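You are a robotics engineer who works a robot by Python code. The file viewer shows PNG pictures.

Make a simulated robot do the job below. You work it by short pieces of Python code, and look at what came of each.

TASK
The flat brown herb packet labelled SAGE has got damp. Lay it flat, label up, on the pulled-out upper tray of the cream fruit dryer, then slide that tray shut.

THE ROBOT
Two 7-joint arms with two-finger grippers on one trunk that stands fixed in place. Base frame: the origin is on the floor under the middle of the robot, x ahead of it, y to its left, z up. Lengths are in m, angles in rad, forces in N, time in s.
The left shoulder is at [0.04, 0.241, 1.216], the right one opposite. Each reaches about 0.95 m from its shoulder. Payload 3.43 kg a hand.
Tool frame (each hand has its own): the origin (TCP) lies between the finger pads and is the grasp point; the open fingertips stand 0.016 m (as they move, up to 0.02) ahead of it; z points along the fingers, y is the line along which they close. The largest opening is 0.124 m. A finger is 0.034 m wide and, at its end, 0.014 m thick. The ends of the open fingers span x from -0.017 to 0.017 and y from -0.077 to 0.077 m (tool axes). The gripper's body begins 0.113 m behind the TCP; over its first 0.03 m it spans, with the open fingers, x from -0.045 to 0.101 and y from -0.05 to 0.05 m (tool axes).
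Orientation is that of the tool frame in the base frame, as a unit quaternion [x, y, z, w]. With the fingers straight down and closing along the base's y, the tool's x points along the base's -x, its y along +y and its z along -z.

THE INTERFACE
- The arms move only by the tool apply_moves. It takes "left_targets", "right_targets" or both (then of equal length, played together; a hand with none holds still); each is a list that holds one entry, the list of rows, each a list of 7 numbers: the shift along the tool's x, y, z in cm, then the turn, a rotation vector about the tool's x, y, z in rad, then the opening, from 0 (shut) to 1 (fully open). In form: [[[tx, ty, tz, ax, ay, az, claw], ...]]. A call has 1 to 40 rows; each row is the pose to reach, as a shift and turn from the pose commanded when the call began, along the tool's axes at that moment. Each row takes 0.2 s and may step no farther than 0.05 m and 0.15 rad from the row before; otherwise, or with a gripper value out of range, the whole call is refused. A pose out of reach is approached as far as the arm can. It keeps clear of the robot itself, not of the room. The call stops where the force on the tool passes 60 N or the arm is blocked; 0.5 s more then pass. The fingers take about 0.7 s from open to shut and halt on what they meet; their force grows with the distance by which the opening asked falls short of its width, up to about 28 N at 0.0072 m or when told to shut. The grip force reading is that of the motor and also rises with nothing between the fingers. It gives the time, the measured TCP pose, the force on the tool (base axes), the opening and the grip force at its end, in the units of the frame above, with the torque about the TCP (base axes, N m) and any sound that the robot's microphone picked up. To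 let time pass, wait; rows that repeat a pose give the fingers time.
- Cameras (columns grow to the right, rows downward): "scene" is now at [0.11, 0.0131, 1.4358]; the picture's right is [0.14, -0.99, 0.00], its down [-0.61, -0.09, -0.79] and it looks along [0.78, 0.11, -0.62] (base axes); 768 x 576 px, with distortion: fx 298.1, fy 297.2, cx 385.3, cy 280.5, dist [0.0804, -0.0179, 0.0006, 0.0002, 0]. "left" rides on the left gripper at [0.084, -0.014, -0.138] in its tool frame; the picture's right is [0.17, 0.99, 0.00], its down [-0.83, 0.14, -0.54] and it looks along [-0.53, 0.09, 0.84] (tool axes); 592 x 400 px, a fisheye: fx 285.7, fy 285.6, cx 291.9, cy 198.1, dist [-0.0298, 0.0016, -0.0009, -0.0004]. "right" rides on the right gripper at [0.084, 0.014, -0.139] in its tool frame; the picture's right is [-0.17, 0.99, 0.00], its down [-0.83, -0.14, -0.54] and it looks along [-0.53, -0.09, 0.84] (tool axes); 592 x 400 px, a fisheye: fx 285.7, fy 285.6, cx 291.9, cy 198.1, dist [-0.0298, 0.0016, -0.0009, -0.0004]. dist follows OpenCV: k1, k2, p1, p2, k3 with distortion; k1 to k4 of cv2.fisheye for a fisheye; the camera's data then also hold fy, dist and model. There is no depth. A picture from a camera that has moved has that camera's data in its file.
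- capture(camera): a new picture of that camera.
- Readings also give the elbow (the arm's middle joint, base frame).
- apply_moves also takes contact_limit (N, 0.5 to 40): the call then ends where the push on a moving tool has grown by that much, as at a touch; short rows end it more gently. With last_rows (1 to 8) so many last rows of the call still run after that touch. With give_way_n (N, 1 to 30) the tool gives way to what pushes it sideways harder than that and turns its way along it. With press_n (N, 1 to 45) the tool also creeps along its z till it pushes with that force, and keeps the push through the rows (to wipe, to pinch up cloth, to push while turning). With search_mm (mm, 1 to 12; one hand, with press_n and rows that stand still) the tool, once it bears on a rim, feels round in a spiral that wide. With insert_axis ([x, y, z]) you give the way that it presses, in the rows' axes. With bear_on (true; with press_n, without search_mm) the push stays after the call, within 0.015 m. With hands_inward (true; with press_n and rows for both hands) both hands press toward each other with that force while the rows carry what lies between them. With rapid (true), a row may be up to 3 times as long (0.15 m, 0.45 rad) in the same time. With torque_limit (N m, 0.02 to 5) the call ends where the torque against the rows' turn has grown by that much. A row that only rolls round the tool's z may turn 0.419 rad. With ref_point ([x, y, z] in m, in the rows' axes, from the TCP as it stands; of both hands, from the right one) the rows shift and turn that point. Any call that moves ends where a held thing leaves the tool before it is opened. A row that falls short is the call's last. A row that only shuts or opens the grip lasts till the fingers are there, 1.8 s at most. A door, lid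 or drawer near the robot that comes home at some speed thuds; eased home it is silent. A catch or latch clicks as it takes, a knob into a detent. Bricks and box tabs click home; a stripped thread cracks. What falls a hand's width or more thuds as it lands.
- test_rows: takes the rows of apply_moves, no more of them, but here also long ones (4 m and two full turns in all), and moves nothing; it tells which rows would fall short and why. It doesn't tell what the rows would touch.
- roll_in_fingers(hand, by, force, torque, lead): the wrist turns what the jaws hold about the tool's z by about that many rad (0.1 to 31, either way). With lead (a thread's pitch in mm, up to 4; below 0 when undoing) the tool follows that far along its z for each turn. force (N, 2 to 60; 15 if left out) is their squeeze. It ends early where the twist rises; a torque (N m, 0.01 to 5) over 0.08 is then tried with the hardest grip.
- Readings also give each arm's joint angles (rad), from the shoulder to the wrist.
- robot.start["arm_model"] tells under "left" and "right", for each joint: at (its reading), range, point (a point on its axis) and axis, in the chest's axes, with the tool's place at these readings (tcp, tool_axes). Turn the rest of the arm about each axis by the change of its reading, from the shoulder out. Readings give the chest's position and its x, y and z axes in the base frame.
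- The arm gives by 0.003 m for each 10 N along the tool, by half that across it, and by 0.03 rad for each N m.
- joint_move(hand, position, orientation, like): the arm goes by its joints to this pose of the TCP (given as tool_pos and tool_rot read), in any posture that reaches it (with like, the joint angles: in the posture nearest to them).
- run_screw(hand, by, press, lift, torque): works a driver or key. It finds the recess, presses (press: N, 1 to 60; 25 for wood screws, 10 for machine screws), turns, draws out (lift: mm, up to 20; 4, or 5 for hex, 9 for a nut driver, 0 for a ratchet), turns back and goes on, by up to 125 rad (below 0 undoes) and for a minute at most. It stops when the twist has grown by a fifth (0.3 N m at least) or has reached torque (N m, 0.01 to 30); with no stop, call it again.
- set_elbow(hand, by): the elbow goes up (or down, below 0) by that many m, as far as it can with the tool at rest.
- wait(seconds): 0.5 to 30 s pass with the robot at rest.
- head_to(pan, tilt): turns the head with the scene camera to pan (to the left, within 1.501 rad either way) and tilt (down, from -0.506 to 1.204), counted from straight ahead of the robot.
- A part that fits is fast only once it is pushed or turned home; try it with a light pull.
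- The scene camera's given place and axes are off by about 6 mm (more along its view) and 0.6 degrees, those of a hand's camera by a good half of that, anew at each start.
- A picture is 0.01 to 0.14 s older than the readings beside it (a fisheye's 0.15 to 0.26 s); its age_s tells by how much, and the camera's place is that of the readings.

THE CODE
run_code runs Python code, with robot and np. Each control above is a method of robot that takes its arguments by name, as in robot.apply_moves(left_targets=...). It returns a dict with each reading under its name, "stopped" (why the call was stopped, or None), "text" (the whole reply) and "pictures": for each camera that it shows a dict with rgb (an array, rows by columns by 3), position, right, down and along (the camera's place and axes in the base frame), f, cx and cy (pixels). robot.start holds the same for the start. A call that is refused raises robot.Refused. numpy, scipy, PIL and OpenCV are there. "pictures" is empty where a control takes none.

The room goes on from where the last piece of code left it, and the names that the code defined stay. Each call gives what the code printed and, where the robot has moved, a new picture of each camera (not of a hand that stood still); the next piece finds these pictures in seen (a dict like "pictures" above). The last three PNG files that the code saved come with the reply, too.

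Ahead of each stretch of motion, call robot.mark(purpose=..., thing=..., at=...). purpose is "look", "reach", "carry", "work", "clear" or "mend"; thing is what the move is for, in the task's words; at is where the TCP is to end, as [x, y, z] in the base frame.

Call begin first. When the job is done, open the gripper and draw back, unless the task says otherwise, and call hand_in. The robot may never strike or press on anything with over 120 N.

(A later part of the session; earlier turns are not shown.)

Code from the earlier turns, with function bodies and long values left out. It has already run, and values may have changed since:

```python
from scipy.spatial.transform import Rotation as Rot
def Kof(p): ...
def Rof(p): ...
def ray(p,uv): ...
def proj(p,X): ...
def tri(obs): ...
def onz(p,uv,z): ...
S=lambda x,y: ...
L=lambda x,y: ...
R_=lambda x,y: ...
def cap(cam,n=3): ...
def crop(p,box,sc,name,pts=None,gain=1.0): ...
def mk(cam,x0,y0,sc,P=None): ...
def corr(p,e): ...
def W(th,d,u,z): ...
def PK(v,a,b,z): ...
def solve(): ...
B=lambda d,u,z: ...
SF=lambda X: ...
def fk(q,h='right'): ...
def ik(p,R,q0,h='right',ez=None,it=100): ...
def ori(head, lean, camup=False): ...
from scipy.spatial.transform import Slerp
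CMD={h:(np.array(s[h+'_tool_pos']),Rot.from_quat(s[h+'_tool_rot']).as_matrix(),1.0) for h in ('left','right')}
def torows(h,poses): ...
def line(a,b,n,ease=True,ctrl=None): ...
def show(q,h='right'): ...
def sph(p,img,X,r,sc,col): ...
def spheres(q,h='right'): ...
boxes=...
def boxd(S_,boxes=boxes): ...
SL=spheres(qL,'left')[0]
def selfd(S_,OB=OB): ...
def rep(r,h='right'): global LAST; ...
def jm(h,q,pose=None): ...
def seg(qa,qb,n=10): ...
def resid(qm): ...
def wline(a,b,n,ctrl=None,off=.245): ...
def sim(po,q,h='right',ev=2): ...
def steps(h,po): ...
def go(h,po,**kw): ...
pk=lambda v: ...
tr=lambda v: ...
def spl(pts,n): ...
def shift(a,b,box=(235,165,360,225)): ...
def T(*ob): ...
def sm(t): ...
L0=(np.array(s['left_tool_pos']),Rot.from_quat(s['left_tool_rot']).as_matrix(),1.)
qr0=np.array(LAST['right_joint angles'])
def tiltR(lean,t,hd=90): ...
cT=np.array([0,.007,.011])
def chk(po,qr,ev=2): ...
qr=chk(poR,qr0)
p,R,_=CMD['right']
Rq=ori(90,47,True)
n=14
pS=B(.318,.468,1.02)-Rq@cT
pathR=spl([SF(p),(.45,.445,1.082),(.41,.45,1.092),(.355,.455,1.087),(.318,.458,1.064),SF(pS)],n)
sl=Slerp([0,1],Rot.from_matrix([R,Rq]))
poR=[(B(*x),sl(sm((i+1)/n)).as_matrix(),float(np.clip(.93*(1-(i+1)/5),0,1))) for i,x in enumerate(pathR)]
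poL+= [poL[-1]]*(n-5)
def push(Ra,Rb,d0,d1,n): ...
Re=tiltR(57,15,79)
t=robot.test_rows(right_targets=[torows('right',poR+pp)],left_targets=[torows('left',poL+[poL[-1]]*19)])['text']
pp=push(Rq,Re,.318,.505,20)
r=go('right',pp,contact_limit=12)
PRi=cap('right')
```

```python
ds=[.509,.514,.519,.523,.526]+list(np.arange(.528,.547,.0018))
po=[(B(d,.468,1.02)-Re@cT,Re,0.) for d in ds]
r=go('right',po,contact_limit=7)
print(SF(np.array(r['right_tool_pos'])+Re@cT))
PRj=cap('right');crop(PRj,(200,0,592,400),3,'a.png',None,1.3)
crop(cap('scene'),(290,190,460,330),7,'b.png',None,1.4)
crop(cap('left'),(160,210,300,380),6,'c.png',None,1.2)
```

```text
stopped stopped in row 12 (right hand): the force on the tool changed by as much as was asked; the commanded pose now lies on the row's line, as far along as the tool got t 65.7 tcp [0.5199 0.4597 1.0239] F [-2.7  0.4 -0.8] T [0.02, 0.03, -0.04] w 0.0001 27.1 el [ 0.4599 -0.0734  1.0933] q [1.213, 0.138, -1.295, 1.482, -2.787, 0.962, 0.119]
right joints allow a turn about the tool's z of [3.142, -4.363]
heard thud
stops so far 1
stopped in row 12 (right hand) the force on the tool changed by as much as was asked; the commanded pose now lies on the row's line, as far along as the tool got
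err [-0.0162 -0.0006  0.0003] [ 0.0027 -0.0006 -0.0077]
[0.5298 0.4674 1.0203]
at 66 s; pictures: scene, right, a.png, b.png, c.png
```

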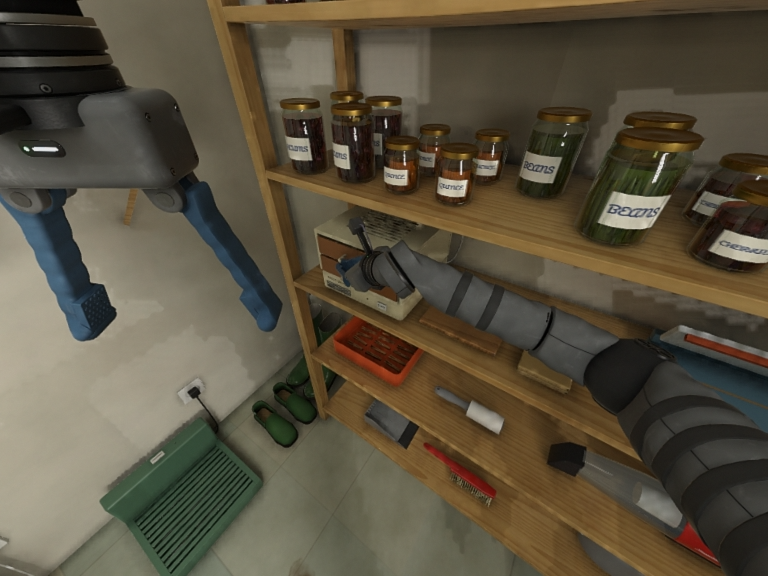

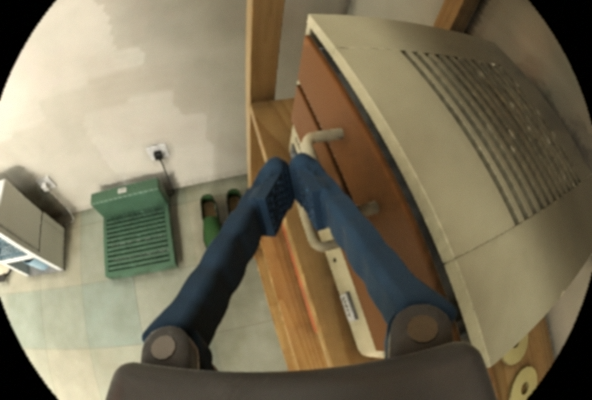

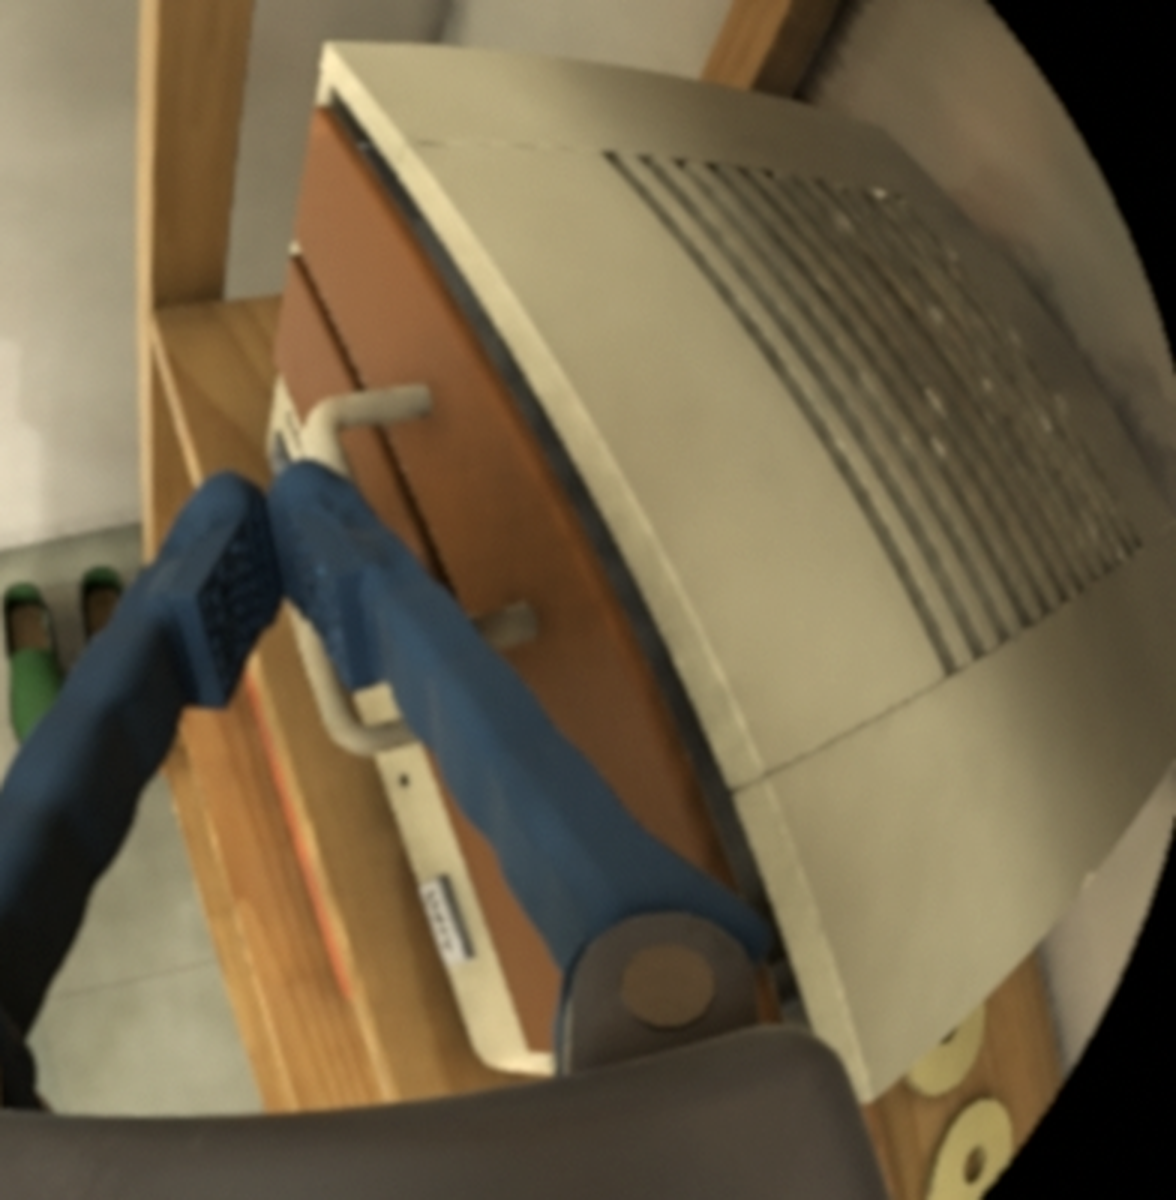

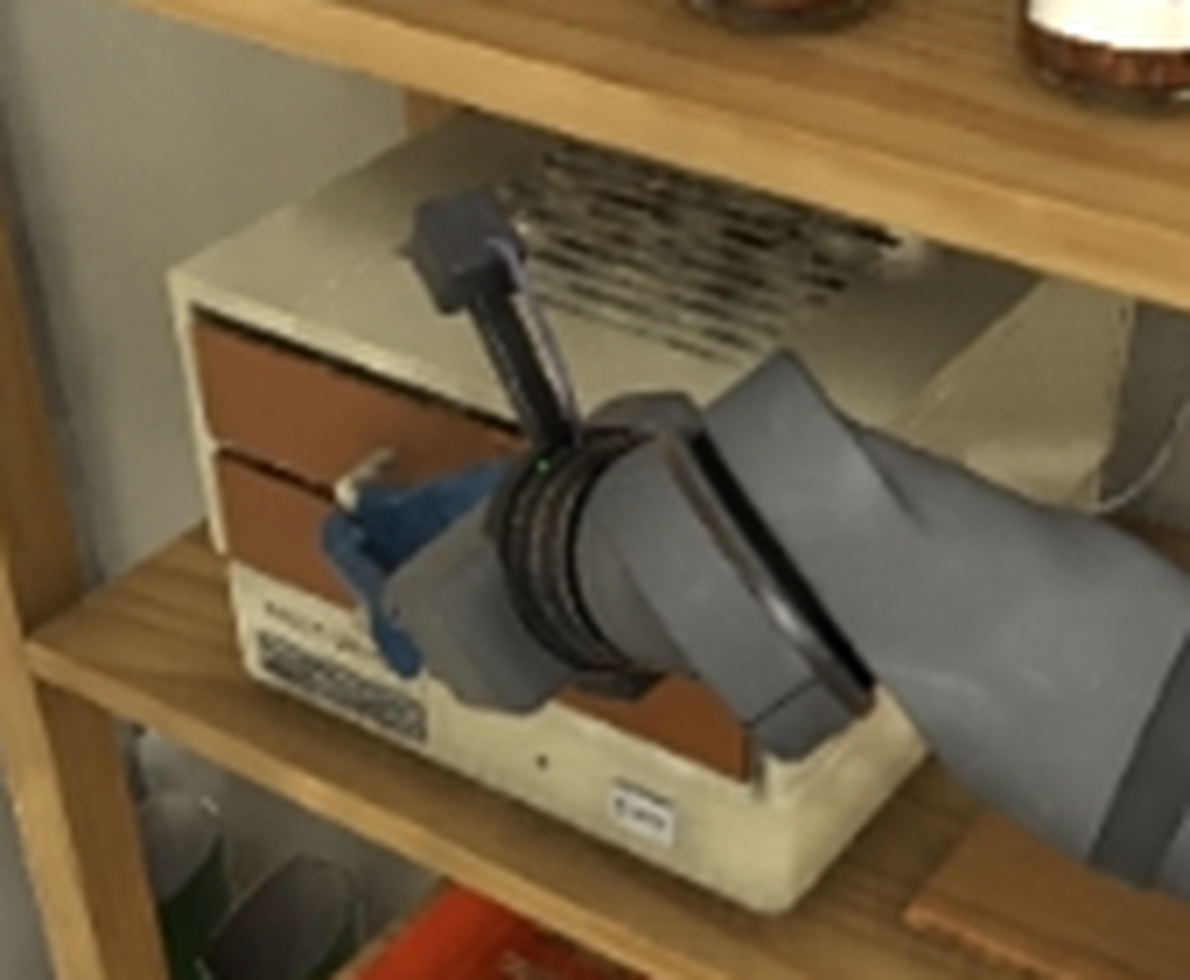

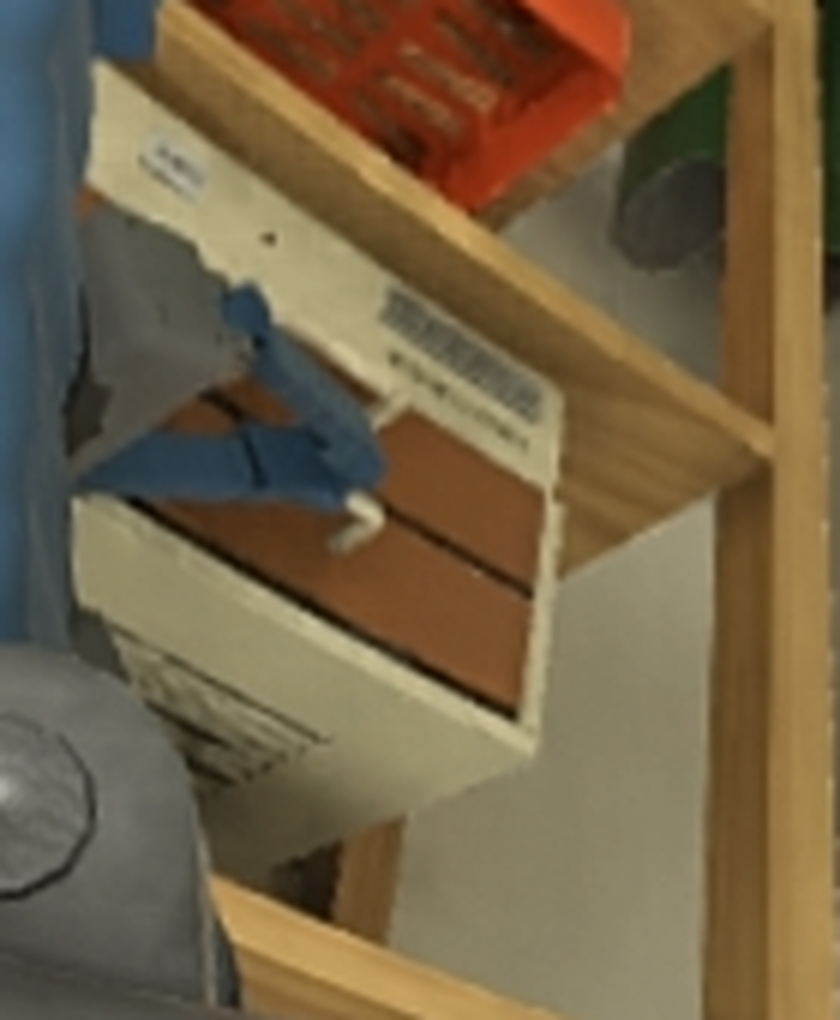

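```python
p,R,_=CMD['right'];CMD['right']=(p,Re,0.)
tg=(B(.39,.39,1.03),ori(90,52,True),0.)
po=[(p,R,float(np.clip((i-3)/3,0,1))) for i,(p,R,g) in enumerate(line(CMD['right'],tg,8,ctrl=B(.43,.45,1.026)))]
chk(po,np.array(LAST['right_joint angles']))
t=robot.test_rows(right_targets=[torows('right',po)])['text'];print(t)
if t.startswith('every'):
    robot.mark(purpose='clear',thing='upper tray of the fruit dryer',at=[*map(float,tg[0])])
    r=go('right',po)
    crop(cap('right'),(260,0,592,330),3,'a.png',None,1.3)
    PSz=cap('scene');crop(PSz,(280,170,620,410),4,'b.png',None,1.4)
    crop(cap('left'),(160,210,300,380),6,'c.png',None,1.2)
```

```text
0.000 | 0.047 0.047 0.189 [ 1.22  0.14 -1.3   1.51 -2.77  0.98  0.12] tcp [0.507 0.458 1.024] cam [0.46  0.406 1.173] wr [0.439 0.256 1.146] el [ 0.462 -0.073  1.096]
0.000 | 0.060 0.075 0.163 [ 1.22  0.16 -1.31  1.61 -2.71  1.06  0.12] tcp [0.465 0.447 1.026] cam [0.431 0.397 1.179] wr [0.416 0.247 1.158] el [ 0.465 -0.079  1.098]
0.000 | 0.056 0.099 0.142 [ 1.23  0.2  -1.3   1.73 -2.63  1.12  0.12] tcp [0.423 0.425 1.028] cam [0.406 0.379 1.185] wr [0.398 0.227 1.17 ] el [ 0.471 -0.092  1.1  ]
0.000 | 0.052 0.112 0.136 [ 1.23  0.25 -1.29  1.82 -2.54  1.16  0.11] tcp [0.396 0.399 1.029] cam [0.393 0.357 1.189] wr [0.391 0.204 1.179] el [ 0.476 -0.109  1.101]
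0.000 | 0.051 0.114 0.136 [ 1.22  0.26 -1.28  1.85 -2.51  1.17  0.11] tcp [0.39 0.39 1.03] cam [0.39 0.35 1.19] wr [0.39  0.197 1.181] el [ 0.478 -0.115  1.101]
every row is in reach
stopped None t 67.9 tcp [0.3918 0.3907 1.0301] F [-0.8  0.1 -0.2] T [0.01, 0.0, 0.02] w 0.1238 0.0 el [ 0.4759 -0.1135  1.0997] q [1.216, 0.262, -1.276, 1.845, -2.524, 1.168, 0.105]
right joints allow a turn about the tool's z of [3.316, -4.712]
stops so far 1
err [0.0018 0.0007 0.0001] [ 0.002  -0.0047 -0.0082]
at 68 s; pictures: scene, right, a.png, b.png, c.png
```

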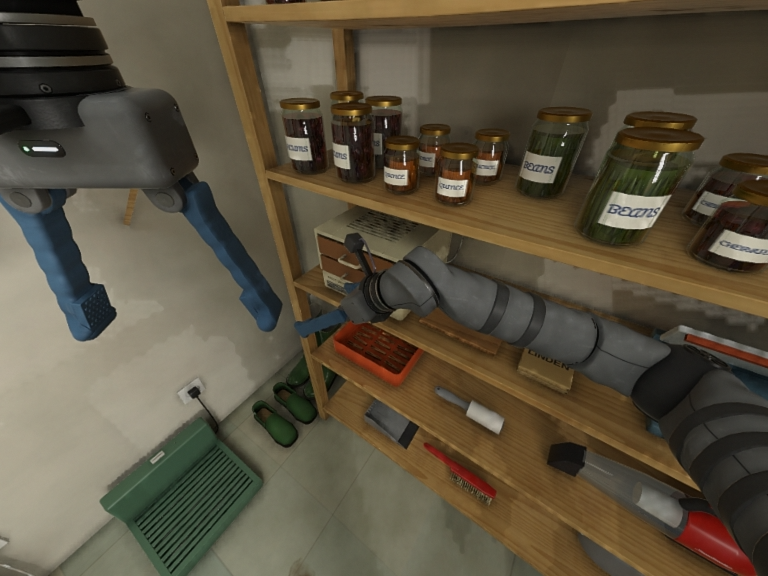

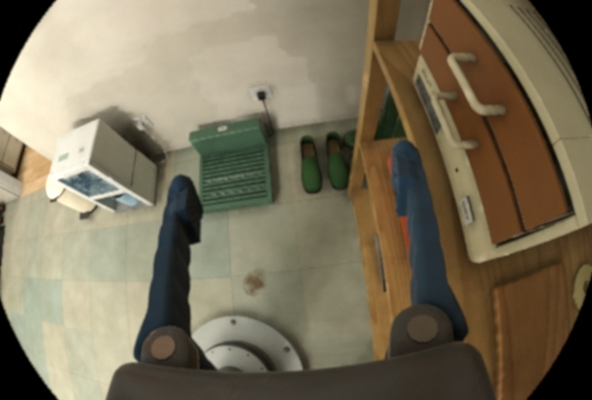

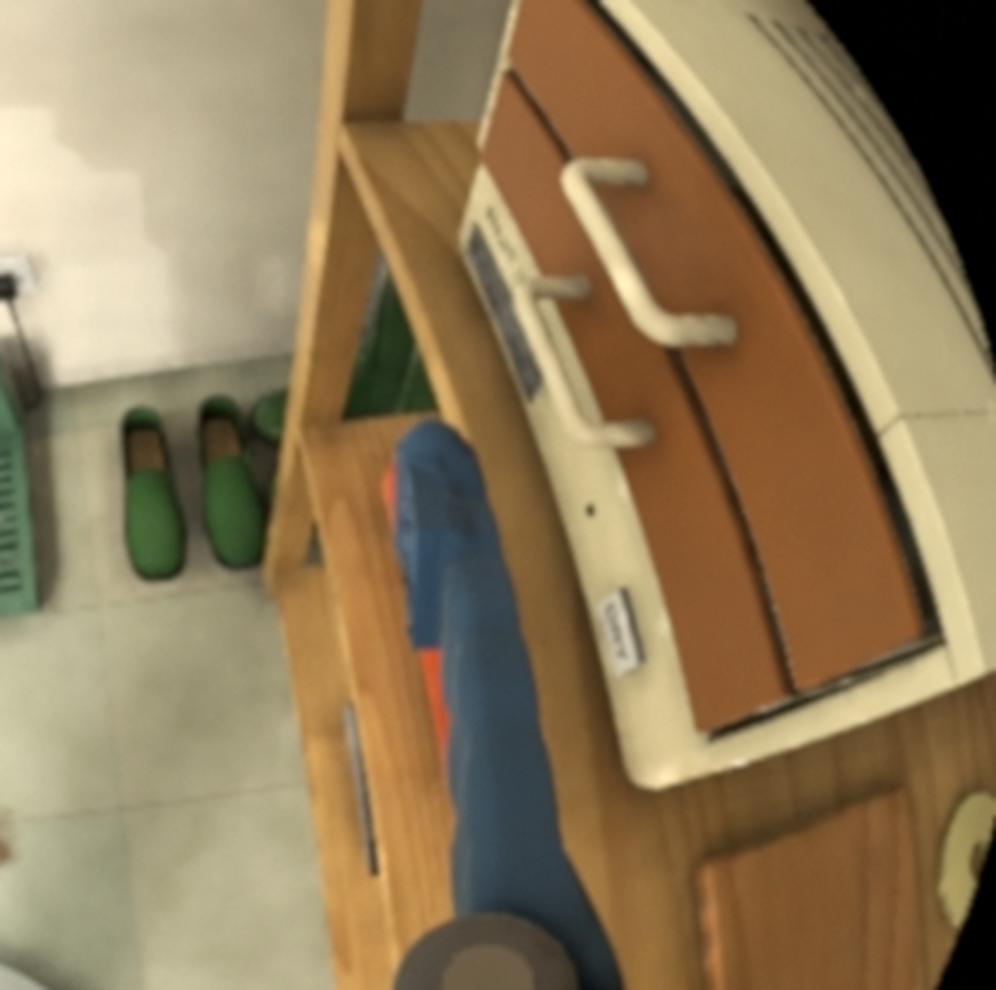

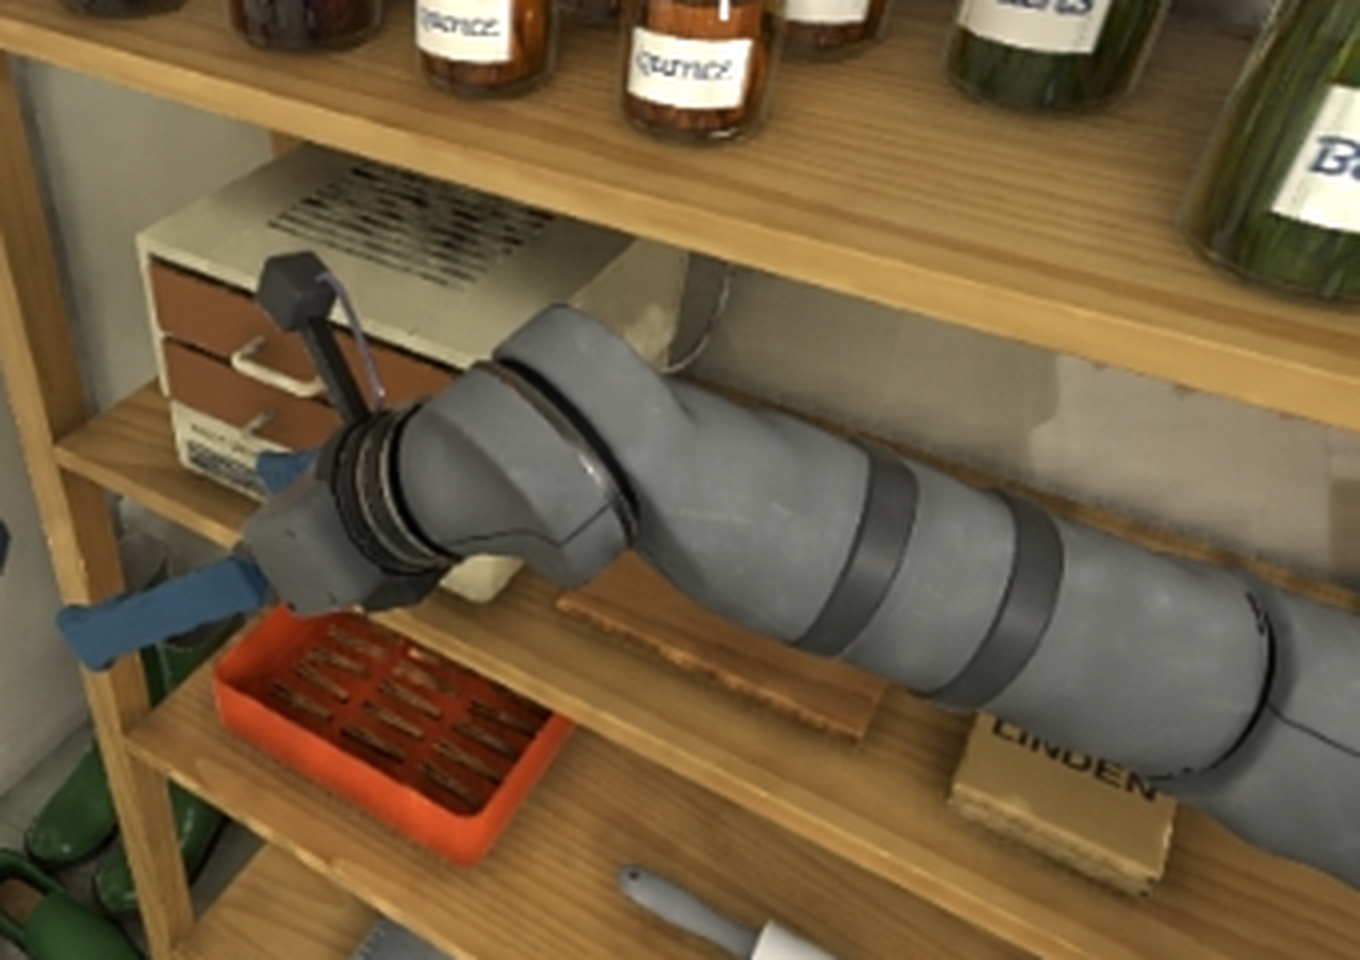

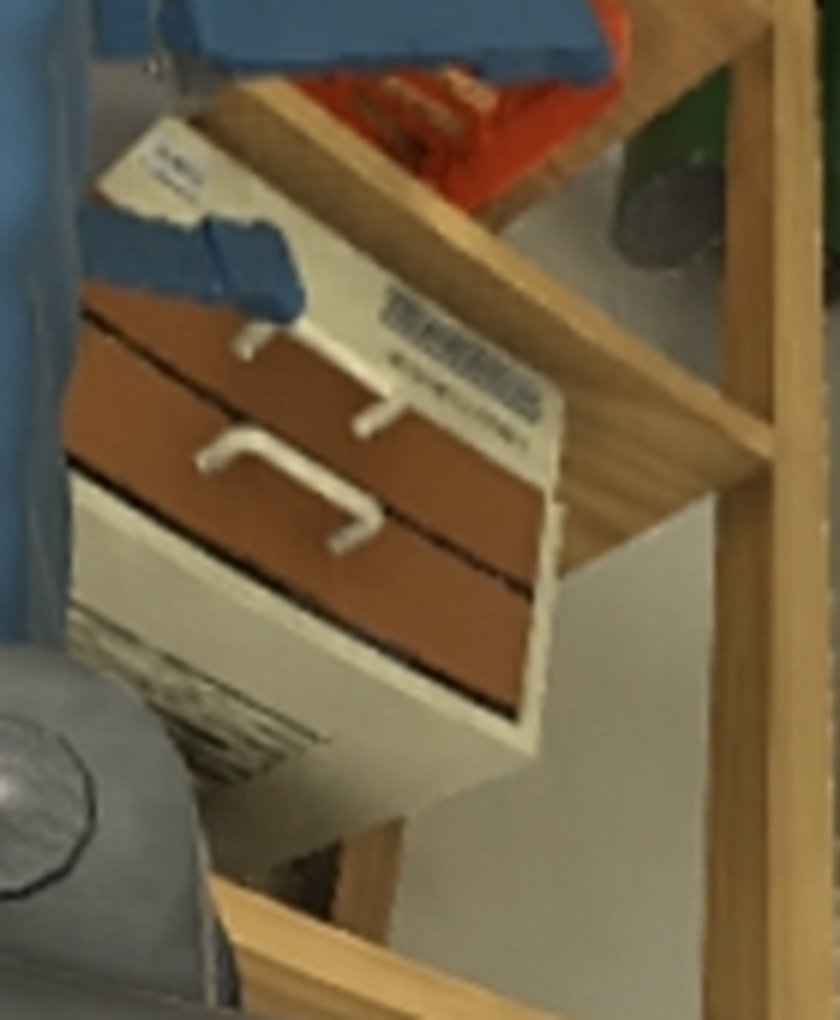

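Request:
hand_in()

```text
Handed in.
```

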